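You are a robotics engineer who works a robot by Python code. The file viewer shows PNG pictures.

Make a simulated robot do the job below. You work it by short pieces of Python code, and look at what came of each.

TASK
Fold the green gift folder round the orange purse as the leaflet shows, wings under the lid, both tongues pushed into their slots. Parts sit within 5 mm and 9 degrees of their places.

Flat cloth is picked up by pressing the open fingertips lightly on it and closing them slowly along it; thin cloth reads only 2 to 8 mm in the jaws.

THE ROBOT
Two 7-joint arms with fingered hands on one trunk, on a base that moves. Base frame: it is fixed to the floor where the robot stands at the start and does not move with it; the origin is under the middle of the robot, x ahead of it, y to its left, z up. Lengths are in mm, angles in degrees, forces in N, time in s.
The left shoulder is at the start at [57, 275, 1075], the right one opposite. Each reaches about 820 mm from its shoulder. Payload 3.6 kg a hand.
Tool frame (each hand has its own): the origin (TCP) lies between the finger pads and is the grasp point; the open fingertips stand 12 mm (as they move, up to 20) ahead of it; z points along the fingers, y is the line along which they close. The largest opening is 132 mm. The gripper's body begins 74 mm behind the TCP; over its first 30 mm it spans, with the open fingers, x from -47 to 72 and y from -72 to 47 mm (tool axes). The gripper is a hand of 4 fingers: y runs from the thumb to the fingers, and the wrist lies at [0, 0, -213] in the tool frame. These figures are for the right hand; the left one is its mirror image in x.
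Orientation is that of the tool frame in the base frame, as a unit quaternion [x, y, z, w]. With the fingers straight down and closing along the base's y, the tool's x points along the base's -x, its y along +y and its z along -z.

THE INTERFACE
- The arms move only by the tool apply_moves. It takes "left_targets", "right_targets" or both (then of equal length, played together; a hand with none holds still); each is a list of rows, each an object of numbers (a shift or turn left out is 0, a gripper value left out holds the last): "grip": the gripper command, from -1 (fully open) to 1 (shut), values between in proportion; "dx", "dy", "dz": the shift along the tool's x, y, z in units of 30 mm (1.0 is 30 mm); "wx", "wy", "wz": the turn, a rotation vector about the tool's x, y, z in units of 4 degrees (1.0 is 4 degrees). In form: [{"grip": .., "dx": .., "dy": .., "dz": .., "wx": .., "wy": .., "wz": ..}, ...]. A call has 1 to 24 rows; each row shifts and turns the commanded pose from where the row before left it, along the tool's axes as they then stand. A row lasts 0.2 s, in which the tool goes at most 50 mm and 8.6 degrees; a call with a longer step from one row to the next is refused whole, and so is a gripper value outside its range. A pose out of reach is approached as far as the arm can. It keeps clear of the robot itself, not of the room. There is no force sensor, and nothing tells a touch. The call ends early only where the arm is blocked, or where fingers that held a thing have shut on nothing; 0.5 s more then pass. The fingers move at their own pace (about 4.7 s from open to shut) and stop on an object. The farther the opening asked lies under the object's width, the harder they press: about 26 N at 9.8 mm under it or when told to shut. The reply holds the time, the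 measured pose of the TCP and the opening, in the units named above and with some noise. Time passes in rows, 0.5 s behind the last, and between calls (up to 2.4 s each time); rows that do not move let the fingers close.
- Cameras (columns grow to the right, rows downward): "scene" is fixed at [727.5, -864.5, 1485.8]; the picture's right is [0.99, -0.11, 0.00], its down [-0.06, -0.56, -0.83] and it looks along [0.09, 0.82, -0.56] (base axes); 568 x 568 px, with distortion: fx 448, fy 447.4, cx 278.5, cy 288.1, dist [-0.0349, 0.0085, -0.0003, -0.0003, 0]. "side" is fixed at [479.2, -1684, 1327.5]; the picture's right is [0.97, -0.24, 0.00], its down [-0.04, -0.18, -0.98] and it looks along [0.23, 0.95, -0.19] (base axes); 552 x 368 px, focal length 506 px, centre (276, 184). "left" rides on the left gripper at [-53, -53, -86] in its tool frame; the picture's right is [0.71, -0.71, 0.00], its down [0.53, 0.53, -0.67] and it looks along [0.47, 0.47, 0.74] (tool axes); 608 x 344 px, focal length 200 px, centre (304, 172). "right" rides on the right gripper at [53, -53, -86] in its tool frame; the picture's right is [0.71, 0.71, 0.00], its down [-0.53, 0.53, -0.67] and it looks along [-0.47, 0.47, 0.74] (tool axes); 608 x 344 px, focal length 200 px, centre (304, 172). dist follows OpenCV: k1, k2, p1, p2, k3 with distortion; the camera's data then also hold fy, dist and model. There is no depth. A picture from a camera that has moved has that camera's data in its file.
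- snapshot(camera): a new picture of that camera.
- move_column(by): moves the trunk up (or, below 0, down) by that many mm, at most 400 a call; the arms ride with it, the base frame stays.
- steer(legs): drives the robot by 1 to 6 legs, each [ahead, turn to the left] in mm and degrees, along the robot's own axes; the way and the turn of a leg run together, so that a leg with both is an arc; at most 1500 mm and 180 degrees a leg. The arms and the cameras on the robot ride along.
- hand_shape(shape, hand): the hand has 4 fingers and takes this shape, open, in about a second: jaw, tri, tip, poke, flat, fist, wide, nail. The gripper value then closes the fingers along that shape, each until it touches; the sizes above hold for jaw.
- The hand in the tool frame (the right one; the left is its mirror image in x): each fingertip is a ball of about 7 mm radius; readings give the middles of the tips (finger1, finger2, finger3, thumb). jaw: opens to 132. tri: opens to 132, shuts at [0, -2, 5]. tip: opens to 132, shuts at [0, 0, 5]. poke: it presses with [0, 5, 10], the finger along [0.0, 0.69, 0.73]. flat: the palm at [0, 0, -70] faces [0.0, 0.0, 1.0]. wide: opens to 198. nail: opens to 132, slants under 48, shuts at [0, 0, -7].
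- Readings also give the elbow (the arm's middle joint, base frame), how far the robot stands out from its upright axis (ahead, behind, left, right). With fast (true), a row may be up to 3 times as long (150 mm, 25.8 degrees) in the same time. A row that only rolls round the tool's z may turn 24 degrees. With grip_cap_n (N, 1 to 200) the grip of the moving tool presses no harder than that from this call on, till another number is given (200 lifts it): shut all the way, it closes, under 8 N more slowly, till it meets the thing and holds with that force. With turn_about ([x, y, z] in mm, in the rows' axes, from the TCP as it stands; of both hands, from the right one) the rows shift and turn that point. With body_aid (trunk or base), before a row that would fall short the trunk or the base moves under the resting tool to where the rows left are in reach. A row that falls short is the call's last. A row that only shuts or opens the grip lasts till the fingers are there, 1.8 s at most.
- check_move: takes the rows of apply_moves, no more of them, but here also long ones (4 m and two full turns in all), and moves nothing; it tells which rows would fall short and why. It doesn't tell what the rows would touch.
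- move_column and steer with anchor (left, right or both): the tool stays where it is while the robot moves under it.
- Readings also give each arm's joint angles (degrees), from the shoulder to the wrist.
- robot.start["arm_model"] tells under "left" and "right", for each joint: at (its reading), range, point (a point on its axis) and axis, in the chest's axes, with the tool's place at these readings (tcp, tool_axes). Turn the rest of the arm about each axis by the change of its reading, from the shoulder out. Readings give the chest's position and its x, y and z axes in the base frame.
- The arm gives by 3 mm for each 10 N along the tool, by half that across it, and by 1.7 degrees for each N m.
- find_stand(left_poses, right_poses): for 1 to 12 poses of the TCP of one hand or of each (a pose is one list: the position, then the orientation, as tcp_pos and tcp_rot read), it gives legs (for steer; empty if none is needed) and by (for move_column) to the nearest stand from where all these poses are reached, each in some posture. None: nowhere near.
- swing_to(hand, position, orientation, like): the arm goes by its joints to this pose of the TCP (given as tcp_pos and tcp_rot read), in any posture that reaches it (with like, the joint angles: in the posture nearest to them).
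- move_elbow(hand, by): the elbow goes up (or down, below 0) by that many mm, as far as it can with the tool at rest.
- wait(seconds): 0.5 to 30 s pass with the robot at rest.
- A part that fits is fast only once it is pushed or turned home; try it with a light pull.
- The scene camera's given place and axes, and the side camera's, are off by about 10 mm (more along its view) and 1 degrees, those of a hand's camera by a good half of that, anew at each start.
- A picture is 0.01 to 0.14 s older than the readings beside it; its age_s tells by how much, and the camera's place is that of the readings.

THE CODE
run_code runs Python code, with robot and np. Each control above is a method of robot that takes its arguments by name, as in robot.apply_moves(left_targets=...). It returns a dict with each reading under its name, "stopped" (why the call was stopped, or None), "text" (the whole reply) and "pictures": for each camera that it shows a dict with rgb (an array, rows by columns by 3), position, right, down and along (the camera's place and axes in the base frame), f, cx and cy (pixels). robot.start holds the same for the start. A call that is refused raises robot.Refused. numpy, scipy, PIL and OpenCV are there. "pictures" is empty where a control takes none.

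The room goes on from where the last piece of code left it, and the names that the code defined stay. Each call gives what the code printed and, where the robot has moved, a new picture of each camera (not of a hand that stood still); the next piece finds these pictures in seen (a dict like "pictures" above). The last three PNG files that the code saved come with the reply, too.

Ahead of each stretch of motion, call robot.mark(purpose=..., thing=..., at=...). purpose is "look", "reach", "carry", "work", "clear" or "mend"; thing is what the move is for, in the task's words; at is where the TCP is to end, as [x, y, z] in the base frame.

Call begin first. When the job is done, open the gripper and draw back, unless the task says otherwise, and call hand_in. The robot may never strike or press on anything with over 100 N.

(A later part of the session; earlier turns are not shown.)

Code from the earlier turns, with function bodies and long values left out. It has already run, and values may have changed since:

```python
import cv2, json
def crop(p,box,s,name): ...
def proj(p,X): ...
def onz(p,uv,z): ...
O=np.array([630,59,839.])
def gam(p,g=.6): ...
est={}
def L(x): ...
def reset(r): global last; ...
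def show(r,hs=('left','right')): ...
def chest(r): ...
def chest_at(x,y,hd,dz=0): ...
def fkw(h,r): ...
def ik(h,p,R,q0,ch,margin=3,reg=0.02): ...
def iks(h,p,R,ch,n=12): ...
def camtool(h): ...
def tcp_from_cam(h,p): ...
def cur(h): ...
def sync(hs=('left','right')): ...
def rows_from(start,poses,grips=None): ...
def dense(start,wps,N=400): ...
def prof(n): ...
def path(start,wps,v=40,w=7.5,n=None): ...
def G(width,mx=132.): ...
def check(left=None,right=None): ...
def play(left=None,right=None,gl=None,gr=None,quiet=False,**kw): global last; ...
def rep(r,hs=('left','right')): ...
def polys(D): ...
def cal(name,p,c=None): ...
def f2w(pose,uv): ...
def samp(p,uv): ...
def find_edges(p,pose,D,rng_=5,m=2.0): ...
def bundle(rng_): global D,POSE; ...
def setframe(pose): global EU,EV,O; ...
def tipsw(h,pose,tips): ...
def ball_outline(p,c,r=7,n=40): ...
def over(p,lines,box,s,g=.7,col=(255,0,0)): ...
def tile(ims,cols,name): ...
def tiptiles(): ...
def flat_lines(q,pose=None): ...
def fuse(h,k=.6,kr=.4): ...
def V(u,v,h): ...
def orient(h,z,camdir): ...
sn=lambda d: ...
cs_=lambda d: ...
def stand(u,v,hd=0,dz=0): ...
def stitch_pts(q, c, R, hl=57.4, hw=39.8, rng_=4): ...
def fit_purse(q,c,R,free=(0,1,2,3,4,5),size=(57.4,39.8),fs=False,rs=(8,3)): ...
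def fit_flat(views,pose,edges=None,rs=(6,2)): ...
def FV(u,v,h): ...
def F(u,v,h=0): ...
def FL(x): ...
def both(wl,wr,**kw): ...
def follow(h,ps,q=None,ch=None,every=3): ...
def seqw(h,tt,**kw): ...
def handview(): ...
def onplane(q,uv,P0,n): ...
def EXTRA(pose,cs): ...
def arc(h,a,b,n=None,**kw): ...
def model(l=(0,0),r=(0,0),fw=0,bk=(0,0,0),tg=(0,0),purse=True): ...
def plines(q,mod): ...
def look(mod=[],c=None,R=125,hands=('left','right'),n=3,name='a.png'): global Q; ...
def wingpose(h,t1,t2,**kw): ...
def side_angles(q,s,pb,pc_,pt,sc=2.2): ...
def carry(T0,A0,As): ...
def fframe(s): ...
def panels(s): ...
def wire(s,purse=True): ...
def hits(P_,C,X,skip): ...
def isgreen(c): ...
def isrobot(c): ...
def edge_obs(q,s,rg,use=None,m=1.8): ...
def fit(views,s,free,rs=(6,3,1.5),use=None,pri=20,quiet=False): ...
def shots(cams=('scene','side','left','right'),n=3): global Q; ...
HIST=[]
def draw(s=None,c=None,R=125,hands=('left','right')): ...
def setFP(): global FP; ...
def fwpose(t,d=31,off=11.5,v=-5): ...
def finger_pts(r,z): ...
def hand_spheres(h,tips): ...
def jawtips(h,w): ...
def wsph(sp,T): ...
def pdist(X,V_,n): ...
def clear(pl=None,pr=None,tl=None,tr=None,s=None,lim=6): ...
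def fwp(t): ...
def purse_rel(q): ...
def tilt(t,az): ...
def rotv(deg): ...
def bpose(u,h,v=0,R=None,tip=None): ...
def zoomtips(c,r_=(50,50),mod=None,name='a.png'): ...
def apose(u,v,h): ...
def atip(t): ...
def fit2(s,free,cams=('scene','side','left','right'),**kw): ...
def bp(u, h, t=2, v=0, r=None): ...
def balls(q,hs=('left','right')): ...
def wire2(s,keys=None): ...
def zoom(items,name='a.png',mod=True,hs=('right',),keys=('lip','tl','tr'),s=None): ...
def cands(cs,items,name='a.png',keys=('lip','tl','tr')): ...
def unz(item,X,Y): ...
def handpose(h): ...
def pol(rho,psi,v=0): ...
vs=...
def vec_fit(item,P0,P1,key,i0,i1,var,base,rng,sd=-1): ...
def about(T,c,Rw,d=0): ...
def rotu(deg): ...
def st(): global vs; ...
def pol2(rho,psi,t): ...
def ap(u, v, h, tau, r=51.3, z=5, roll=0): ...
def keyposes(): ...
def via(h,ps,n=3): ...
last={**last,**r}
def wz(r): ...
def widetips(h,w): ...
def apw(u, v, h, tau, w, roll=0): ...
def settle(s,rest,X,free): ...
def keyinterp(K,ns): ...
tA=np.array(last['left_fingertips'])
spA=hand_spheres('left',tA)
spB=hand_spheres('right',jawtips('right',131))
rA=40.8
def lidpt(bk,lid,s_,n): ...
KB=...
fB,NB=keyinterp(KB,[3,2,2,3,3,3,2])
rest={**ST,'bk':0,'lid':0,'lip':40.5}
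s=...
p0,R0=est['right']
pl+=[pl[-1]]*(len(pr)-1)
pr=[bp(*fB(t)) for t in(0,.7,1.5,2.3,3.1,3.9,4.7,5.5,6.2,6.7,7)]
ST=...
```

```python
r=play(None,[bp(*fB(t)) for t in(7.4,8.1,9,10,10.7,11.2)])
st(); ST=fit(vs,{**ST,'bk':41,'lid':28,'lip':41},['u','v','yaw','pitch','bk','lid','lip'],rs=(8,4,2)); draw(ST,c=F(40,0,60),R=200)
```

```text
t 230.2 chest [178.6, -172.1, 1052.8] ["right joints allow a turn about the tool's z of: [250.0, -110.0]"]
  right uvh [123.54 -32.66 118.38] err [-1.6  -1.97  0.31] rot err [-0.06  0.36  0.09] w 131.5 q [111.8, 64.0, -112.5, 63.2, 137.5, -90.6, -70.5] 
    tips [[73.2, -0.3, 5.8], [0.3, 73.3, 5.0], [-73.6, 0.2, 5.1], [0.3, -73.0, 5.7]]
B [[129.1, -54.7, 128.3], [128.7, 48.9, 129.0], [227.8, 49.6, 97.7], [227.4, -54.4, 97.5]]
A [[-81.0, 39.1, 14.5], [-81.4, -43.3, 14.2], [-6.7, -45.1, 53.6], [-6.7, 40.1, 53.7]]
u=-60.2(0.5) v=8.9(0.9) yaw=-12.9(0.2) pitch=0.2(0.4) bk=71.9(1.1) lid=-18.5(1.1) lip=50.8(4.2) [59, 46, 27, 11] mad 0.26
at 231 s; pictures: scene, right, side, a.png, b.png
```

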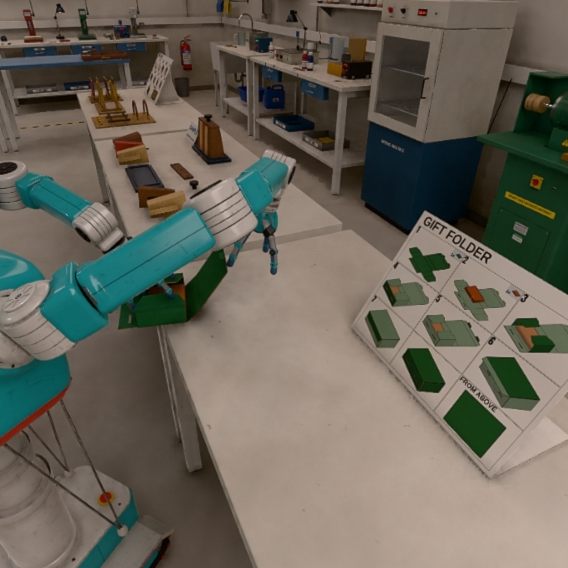

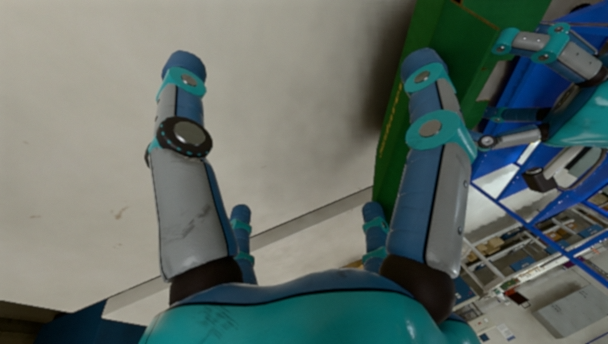

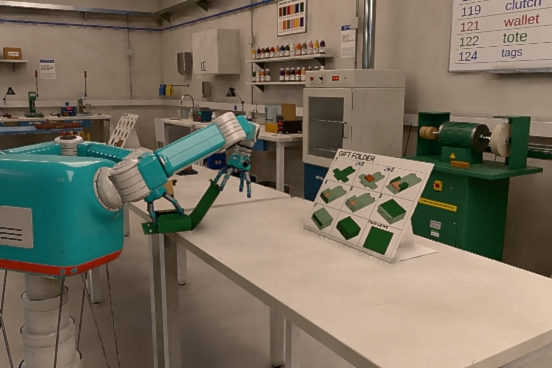

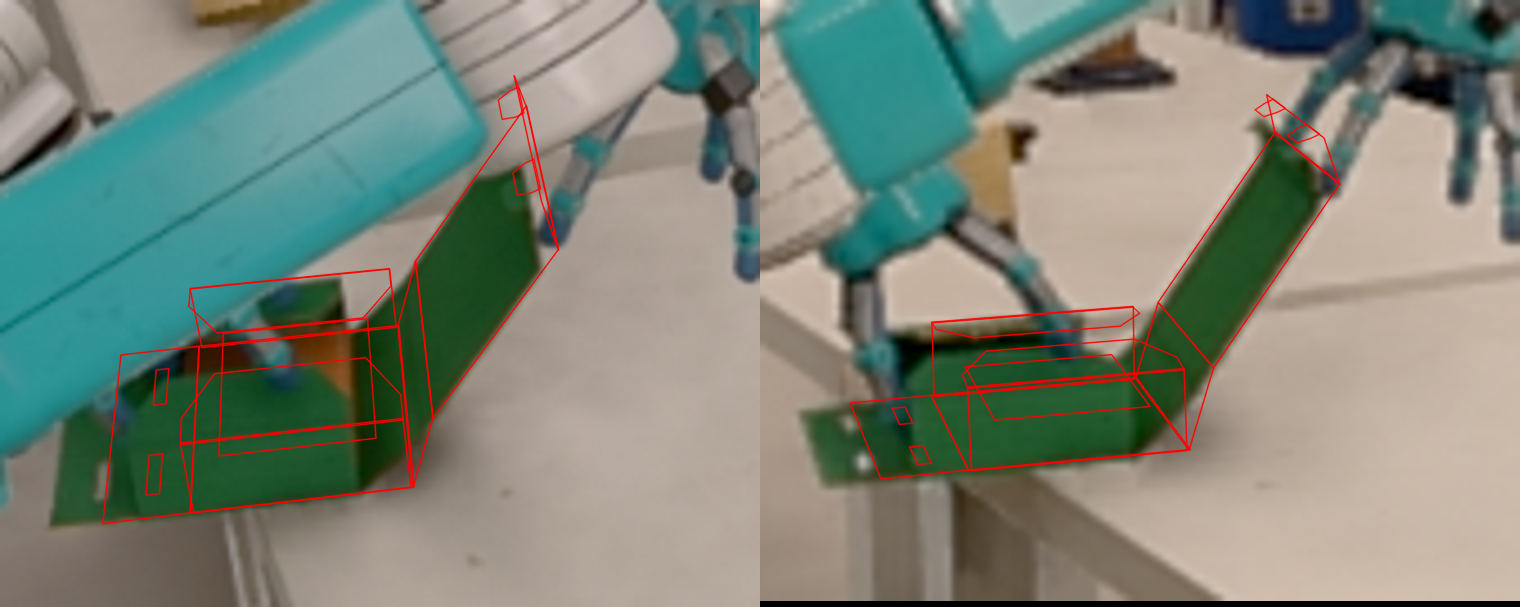

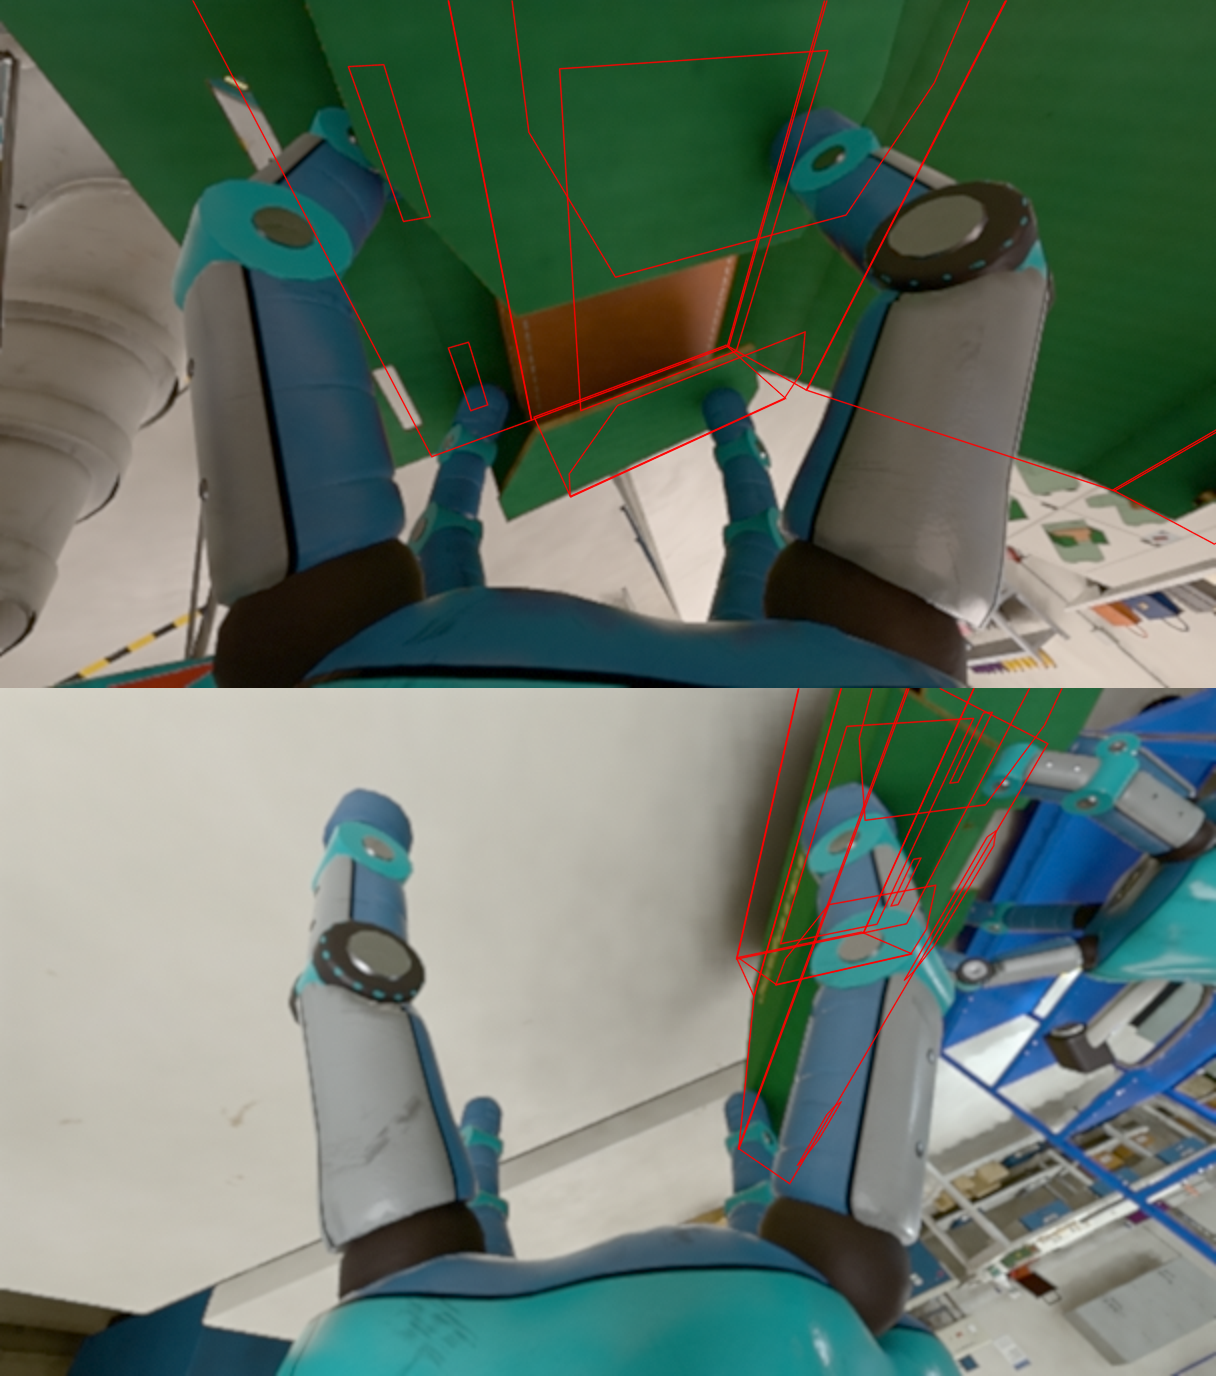

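```python
ST=fit(vs,{**ST,'u':-88,'v':18,'yaw':-13,'pitch':0,'bk':35,'lid':20,'lip':48},['u','v','yaw','pitch','bk','lid','lip','l1','r1','r2'],rs=(10,6,3,2)); setFP(); draw(ST,c=F(40,0,60),R=200)
print('B',FL(tipsw('right',handpose('right'),last['right_fingertips'])).round(1).tolist()); print('A',FL(tipsw('left',handpose('left'),last['left_fingertips'])).round(1).tolist())
```

```text
u=-85.3(0.4) v=16.8(0.4) yaw=-12.9(0.1) pitch=-0.2(0.2) bk=43.7(0.6) lid=11.2(0.6) lip=38.1(1.4) l1=107.9(1.6) r1=91.5(0.5) r2=82.6(0.7) [81, 74, 61, 43] mad 0.22
B [[163.5, -53.7, 128.3], [163.5, 49.9, 129.0], [262.6, 50.2, 97.7], [261.7, -53.8, 97.5]]
A [[-46.2, 41.2, 14.5], [-47.0, -41.2, 14.2], [27.7, -43.4, 53.6], [28.1, 41.8, 53.7]]
at 231 s; pictures: a.png, b.png
```

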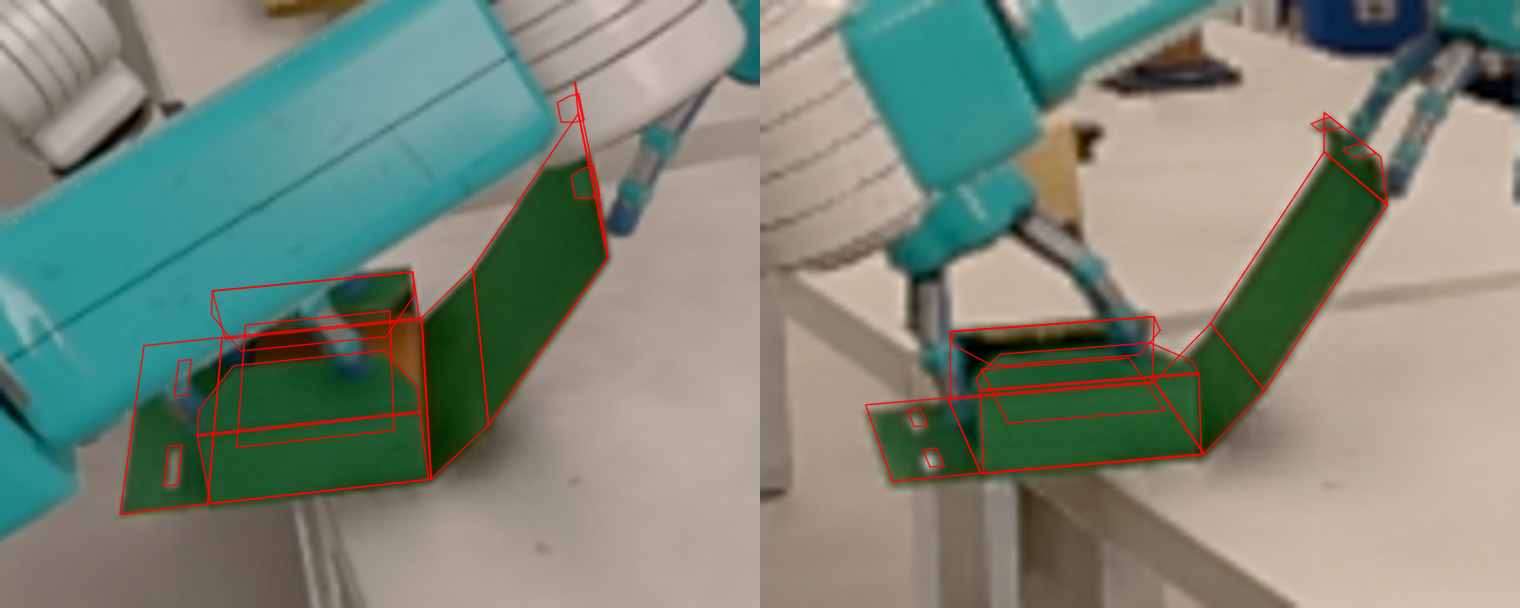

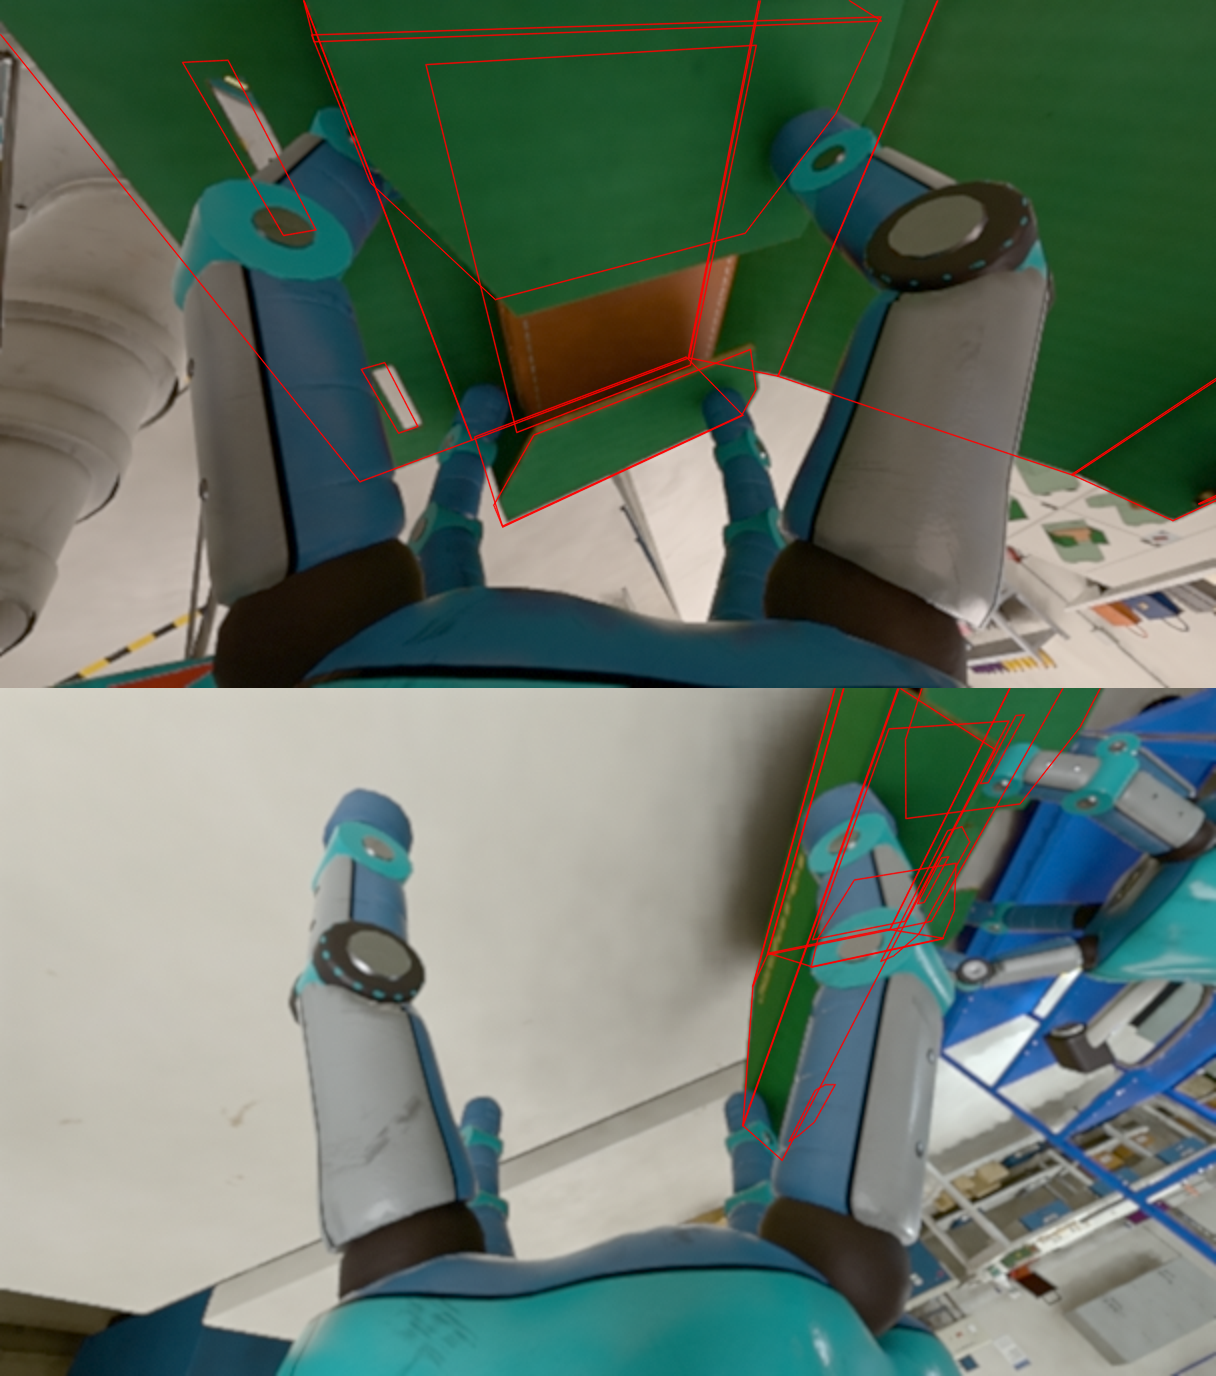

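```python
q=Q['left']; crop(gam(q,.5),(225,105,395,235),8,'a.png')
for px in((262,163),(266.5,201),(363,136),(355.5,169)): print(px,FL(onz(q,np.array(px,float),O[2]+19.3)).round(1))
for px in((108,44),(186.5,185.5),(193,184),(210,212),(202.5,214.5)): print('slot',px,FL(onz(q,np.array(px,float),O[2]+1)).round(1))
spA=hand_spheres('left',last['left_fingertips']); rA=42.0; P_=panels({**ST,'l2':70})
for tau,u_ in((27,28),(20,28),(16,28),(16,31),(14,28)):
    X=wsph(spA,ap(u_,0,53,tau,rA,5.5)); print(tau,u_,FL(X[20,:3]).round(1),[(pdist(X[sl,:3],P_[k][0],P_[k][1])-X[sl,3]).min().round(1) for k,sl in(('l2',slice(0,21)),('r2',slice(21,42)))])
print(FL(est['left'][0]),FL(ap(28,0,53,27,rA,5.5)[0]))
```

```text
(262, 163) [[-29.9  -8.8  19.3]]
(266.5, 201) [[-31.4 -43.5  19.3]]
(363, 136) [[ 47.4 -11.1  19.3]]
(355.5, 169) [[ 47.8 -43.8  19.3]]
slot (108, 44) [[-75.9  52.8   1. ]]
slot (186.5, 185.5) [[-75.9 -24.1   1. ]]
slot (193, 184) [[-72.2 -24.4   1. ]]
slot (210, 212) [[-70.8 -54.9   1. ]]
slot (202.5, 214.5) [[-76.  -54.8   1. ]]
27 28 [-45.9  41.3  14.6] [np.float64(-0.8), np.float64(5.1)]
20 28 [-50.   41.3  23.9] [np.float64(-2.8), np.float64(2.7)]
16 28 [-51.9  41.3  29.4] [np.float64(-4.4), np.float64(1.7)]
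16 31 [-48.9  41.3  29.4] [np.float64(-7.2), np.float64(-0.8)]
14 28 [-52.7  41.3  32.2] [np.float64(-5.1), np.float64(1.1)]
[-14.94   0.51  38.56] [-11.92   0.    38.83]
at 231 s; pictures: a.png
```

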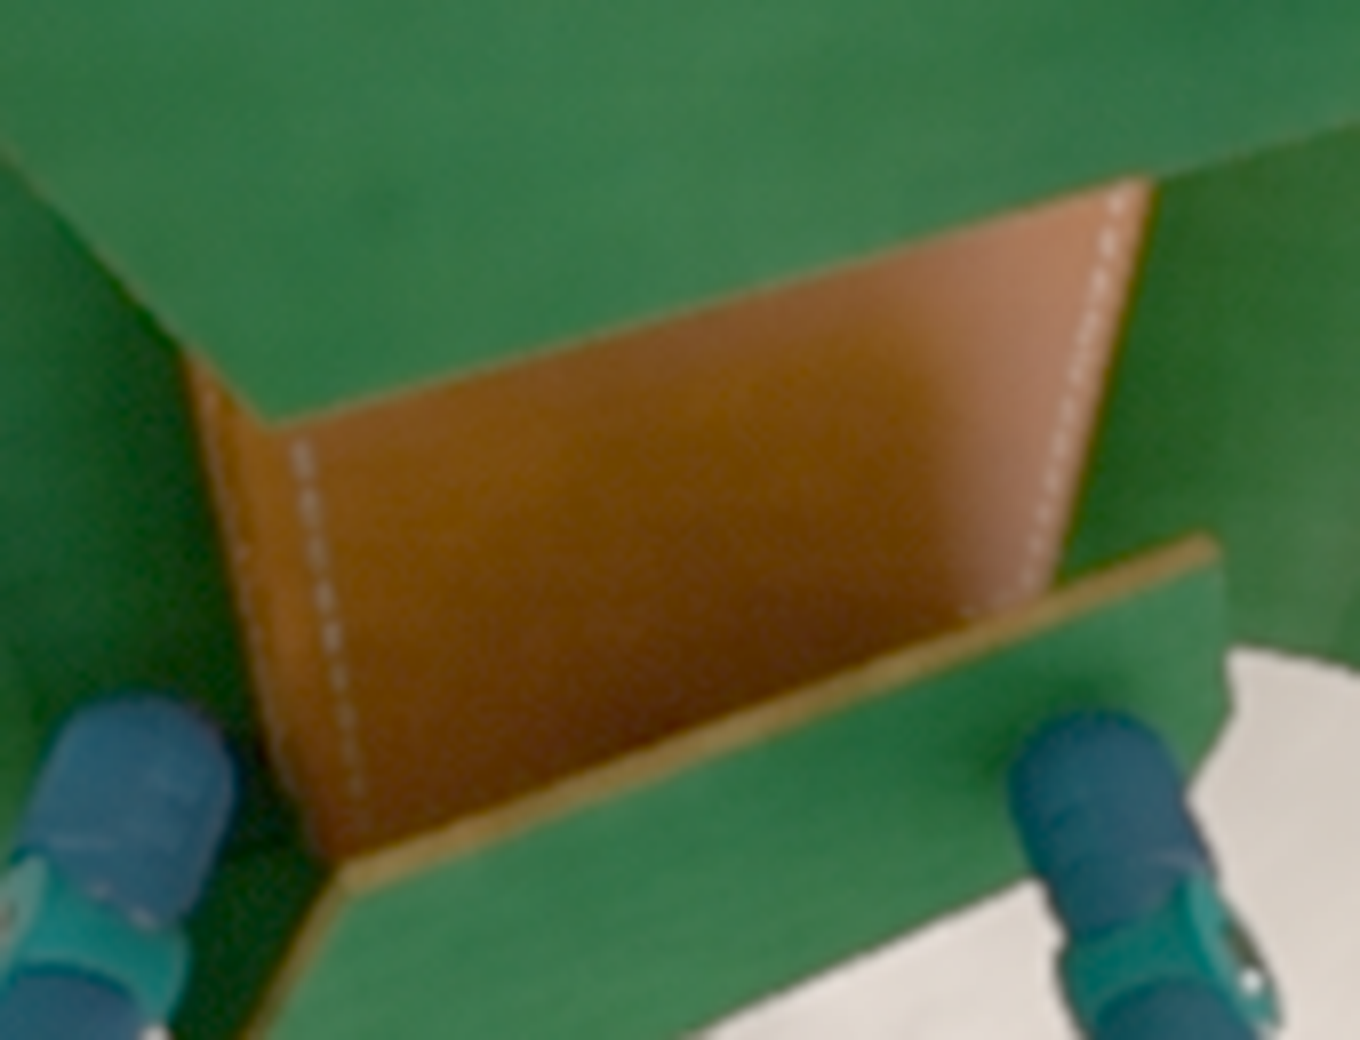

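```python
def ortho_h(q,s,h_,box=(-100,70,-80,60),k=5):
    c,R=fframe(s); us=np.arange(box[0],box[1],1/k); vv=np.arange(box[3],box[2],-1/k); U,Vv=np.meshgrid(us,vv)
    X=c+np.c_[U.ravel(),Vv.ravel(),np.full(U.size,h_)]@R.T; px=proj(q,X).astype(np.float32)-.5
    im=cv2.remap(gam(q,.5),px[:,0].reshape(U.shape),px[:,1].reshape(U.shape),cv2.INTER_CUBIC)
    for u_ in range(-100,71,10): x=int((u_-box[0])*k); cv2.line(im,(x,0),(x,im.shape[0]),(255,0,0) if u_%40==0 else (255,255,255),1) if u_%20==0 else None
    for v_ in range(-80,61,20): y=int((box[3]-v_)*k); cv2.line(im,(0,y),(12,y),(255,0,0),2)
    return im
print([h[0] for h in HIST[-6:]])
S1={**ST,'u':-51.1,'v':9.5,'yaw':-12.9,'pitch':0}; S2={**ST,'u':-55.3,'v':10.9,'yaw':-13.3,'pitch':0}; S3={**ST,'pitch':0}
tile([ortho_h(HIST[-4][1]['left'],S1,19.3),ortho_h(HIST[-2][1]['left'],S2,19.3),ortho_h(Q['left'],S3,19.3),ortho_h(Q['left'],S3,1)],2,'a.png')
print([FL(HIST[i][1]['left']['position']).round(1) for i in(-3,-2,-1)])
```

```text
[212.2, 216.9, 222.8, 225.8, 228.5, 230.2]
[array([-52. ,  67.3, 113.7]), array([-49.5,  68.1, 113.3]), array([-49.6,  68. , 113.4])]
at 231 s; pictures: a.png
```

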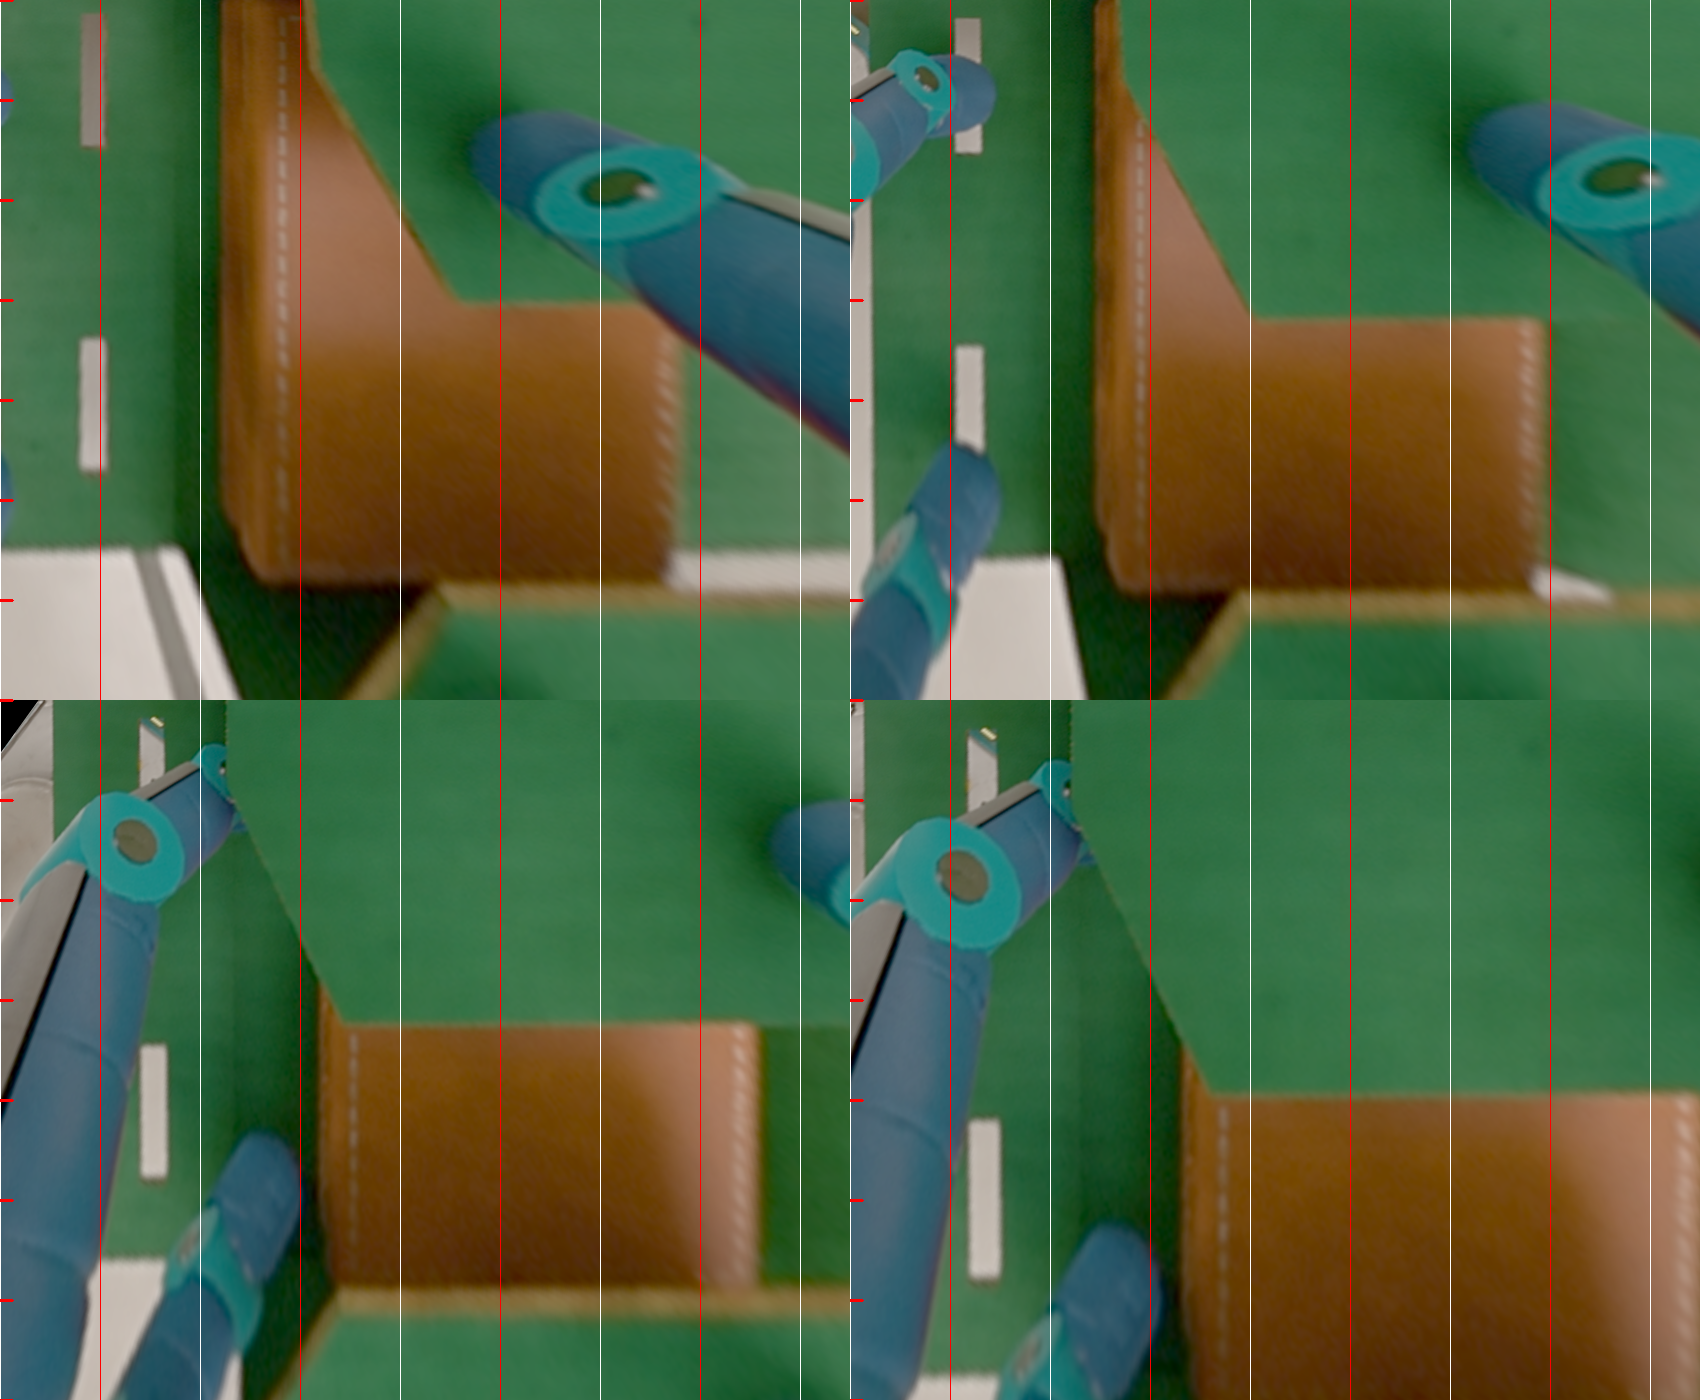

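```python
pl,pr=both([ap(30,0,53,21,rA,5.5),ap(84,1,53,20,rA,5.5)],[(est['right'][0]+FV(8,0,-3),est['right'][1]),(est['right'][0]+FV(70,1,-11),est['right'][1])],v=12)
if check(pl,pr):
    robot.mark(purpose='mend',thing='gift folder: back onto the table',at=pl[-1][0].tolist())
    r=play(pl,pr)
    st(); ST=fit(vs,{**ST,'u':-33,'v':6,'yaw':-14,'bk':39,'lid':9},['u','v','yaw','pitch','bk','lid','lip','l1','r1','r2'],rs=(12,8,4,2)); setFP(); draw(ST,c=F(40,0,60),R=200)
```

```text
left hand would fall short: row 5, 6, 7 (row 5: the arm would meet the robot's body; short by 12.0 mm and 0.0 degrees; no clear posture reaches the last pose from here; it does with the tool turned by [1.0, -15.0, 0.0] degrees about the base axes; with body_aid the robot looks for a place from which the rows are in reach)
left fingertips at the last pose, as now bent (base frame): [[547.0, 90.0, 875.0], [555.0, 7.0, 875.0], [633.0, 15.0, 905.0], [625.0, 99.0, 905.0]]
right fingertips at the last pose, as now bent (base frame): [[783.0, 21.0, 969.0], [774.0, 123.0, 970.0], [872.0, 132.0, 940.0], [881.0, 29.0, 940.0]]
at 231 s; pictures: scene, side
```

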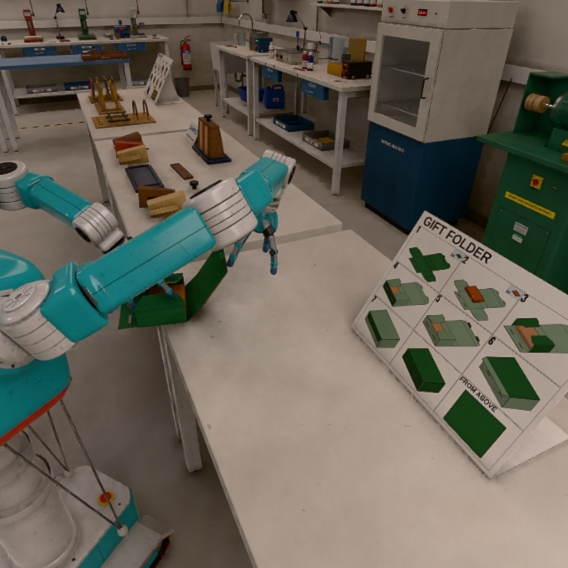

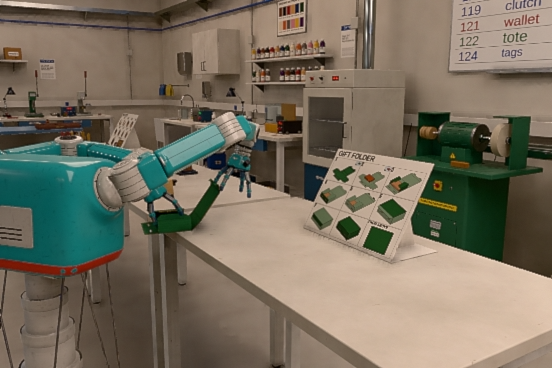

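```python
for tau,v_,u_ in((24,6,86),(26,6,87),(28,6,88),(26,12,87)):
    pl=path(est['left'],[ap(u_,v_,53,tau,rA,5.5)],v=12)
    print(tau,v_,robot.check_move(left_targets=rows_from(est['left'],pl))['text'].split('\n')[0][:130]); follow('left',pl[-1:])
```

```text
24 6 left hand would fall short: row 6, 7 (row 6: the arm would meet the robot's body; short by 8.0 mm and 0.0 degrees; the last pose i
left 0 [-40.  13.  41.] [105.  -1. -75.  65.  81. -68. -97.] 0.0 elbow [-339.  226.  244.] wrist [-124.   32.  235.]
26 6 left hand would fall short: row 6, 7 (row 6: the arm would meet the robot's body; short by 4.0 mm and 0.0 degrees; the last pose i
left 0 [-38.  12.  40.] [105.  -0. -76.  67.  79. -66. -95.] 0.0 elbow [-340.  231.  243.] wrist [-129.   33.  231.]
28 6 left hand would fall short: row 7 (row 7: the arm would meet the robot's body; short by 6.0 mm and 0.0 degrees; the last pose is i
left 0 [-37.  12.  38.] [104.   1. -76.  69.  77. -64. -93.] 0.0 elbow [-341.  236.  243.] wrist [-134.   34.  226.]
26 12 left hand would fall short: row 7 (row 7: the arm would meet the robot's body; short by 7.0 mm and 0.0 degrees; the last pose is i
left 0 [-37.  18.  40.] [104.   0. -76.  67.  80. -66. -96.] 0.0 elbow [-341.  235.  243.] wrist [-128.   39.  231.]
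at 231 s; pictures: scene, side
```

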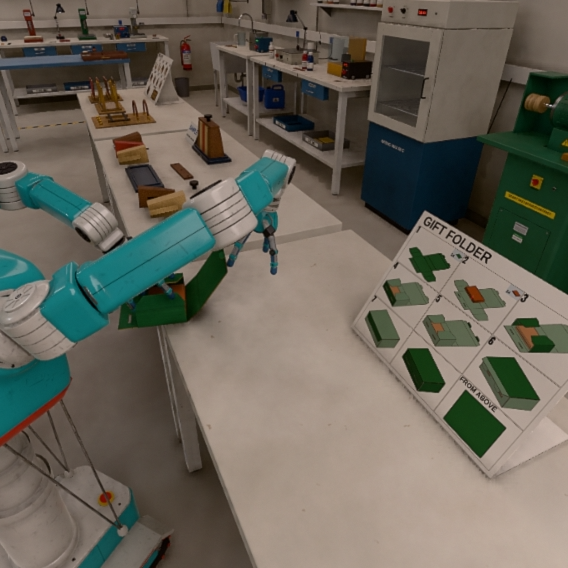

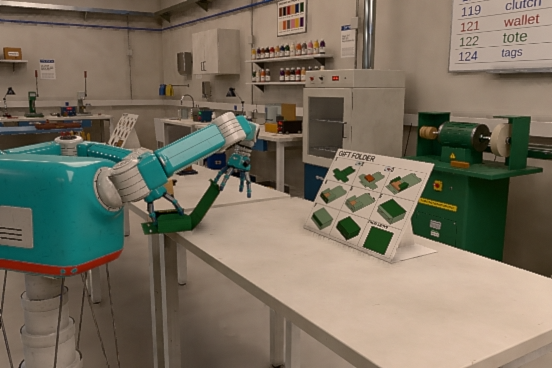

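```python
for tau,v_,u_,ro in((26,6,86,4),(26,6,86,6),(27,8,86,7),(27,8,80,4)):
    pl=path(est['left'],[ap(u_,v_,55,tau,rA,5.5,ro)],v=12)
    print(tau,v_,ro,robot.check_move(left_targets=rows_from(est['left'],pl))['text'].split('\n')[0][:130]); follow('left',pl[-1:]); print(FL(tipsw('left',pl[-1],last['left_fingertips'])).round(0).tolist())
```

```text
26 6 4 left hand would fall short: row 8 (row 8: the arm would meet the robot's body; short by 3.0 mm and 0.0 degrees; the last pose is i
left 0 [-40.  11.  42.] [103.   1. -74.  68.  81. -65. -96.] 0.0 elbow [-342.  240.  238.] wrist [-128.   45.  232.]
[[12.0, 45.0, 15.0], [11.0, -38.0, 21.0], [86.0, -37.0, 59.0], [86.0, 48.0, 53.0]]
26 6 6 every row is in reach
left 0 [-40.  11.  42.] [102.   1. -73.  68.  82. -65. -97.] 0.0 elbow [-343.  243.  234.] wrist [-126.   51.  232.]
[[12.0, 43.0, 14.0], [11.0, -39.0, 22.0], [86.0, -37.0, 60.0], [86.0, 48.0, 51.0]]
27 8 7 every row is in reach
left 0 [-39.  13.  41.] [101.   2. -73.  69.  81. -63. -96.] 0.0 elbow [-344.  249.  232.] wrist [-128.   57.  229.]
[[12.0, 44.0, 12.0], [11.0, -37.0, 22.0], [86.0, -35.0, 61.0], [86.0, 50.0, 51.0]]
27 8 4 every row is in reach
left 0 [-45.  15.  41.] [102.   3. -75.  71.  80. -64. -94.] 0.0 elbow [-345.  250.  239.] wrist [-136.   49.  230.]
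[[6.0, 47.0, 14.0], [5.0, -36.0, 20.0], [80.0, -35.0, 59.0], [80.0, 50.0, 53.0]]
at 231 s; pictures: scene, side
```

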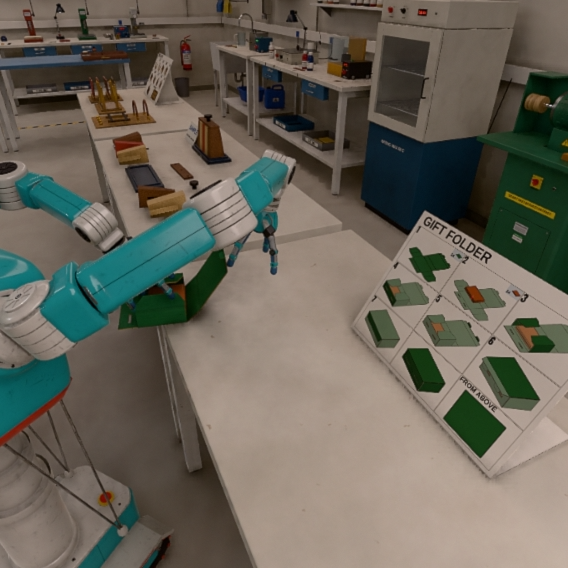

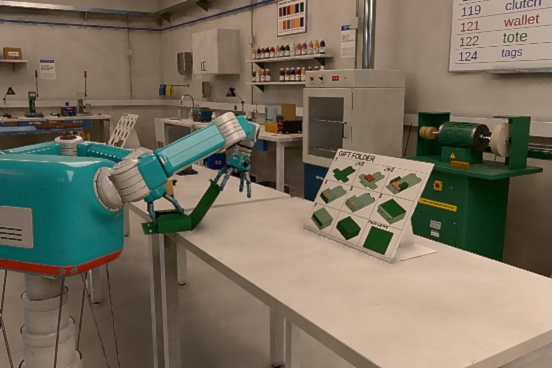

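```python
pl,pr=both([ap(85,7,55.5,26,rA,5.5,6)],[(est['right'][0]+FV(68,3,-11),est['right'][1])],v=12)
if check(pl,pr):
    robot.mark(purpose='mend',thing='gift folder: back onto the table',at=pl[-1][0].tolist())
    r=play(pl,pr)
    st(); ST=fit(vs,{**ST,'u':-34,'v':8,'yaw':-14,'bk':39,'lid':9,'l1':100,'r1':85,'r2':80},['u','v','yaw','pitch','bk','lid','lip','l1','r1','r2'],rs=(12,8,4,2)); setFP(); draw(ST,c=F(40,0,60),R=200)
```

```text
every row is in reach
left fingertips at the last pose, as now bent (base frame): [[551.0, 93.0, 866.0], [559.0, 10.0, 874.0], [633.0, 21.0, 911.0], [626.0, 105.0, 903.0]]
right fingertips at the last pose, as now bent (base frame): [[781.0, 23.0, 969.0], [772.0, 125.0, 970.0], [869.0, 134.0, 940.0], [878.0, 31.0, 940.0]]
t 232.9 chest [178.6, -172.0, 1052.8] ["left joints allow a turn about the tool's z of: [70.0, -260.0]", "right joints allow a turn about the tool's z of: [260.0, -80.0]"]
  left uvh [-39.49  12.59  42.39] err [0.9  0.36 0.29] rot err [-0.03 -0.12  0.08] w 85.3 q [102.3, 1.7, -73.4, 68.0, 82.2, -64.7, -96.5] 
    tips [[-46.6, 0.1, 5.9], [0.1, 46.3, 6.4], [45.3, -1.0, 4.4], [0.0, -48.1, 5.5]]
  right uvh [191.16 -43.7  106.4 ] err [-0.93 -0.71 -0.68] rot err [-0.04  0.31  0.01] w 131.4 q [101.9, 50.7, -109.8, 27.1, 136.5, -103.0, -87.8] 
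    tips [[72.0, 0.0, 5.6], [0.3, 73.3, 5.0], [-73.6, 0.2, 5.1], [0.3, -73.0, 5.7]]
B [[232.6, -47.8, 116.5], [232.1, 54.8, 117.2], [331.2, 54.8, 85.8], [330.1, -49.2, 85.6]]
A [[18.6, 36.7, 19.2], [19.2, -28.6, 25.8], [77.0, -23.9, 56.1], [78.6, 41.1, 48.8]]
u=-29.8(0.3) v=5.5(0.9) yaw=-13.1(0.1) pitch=-1.7(0.2) bk=40.6(0.7) lid=9.8(0.8) lip=38.0(1.4) l1=97.2(0.8) r1=95.0(0.6) r2=77.9(0.7) [91, 80, 66, 5] mad 0.2
at 233 s; pictures: scene, right, left, side, a.png, b.png
```

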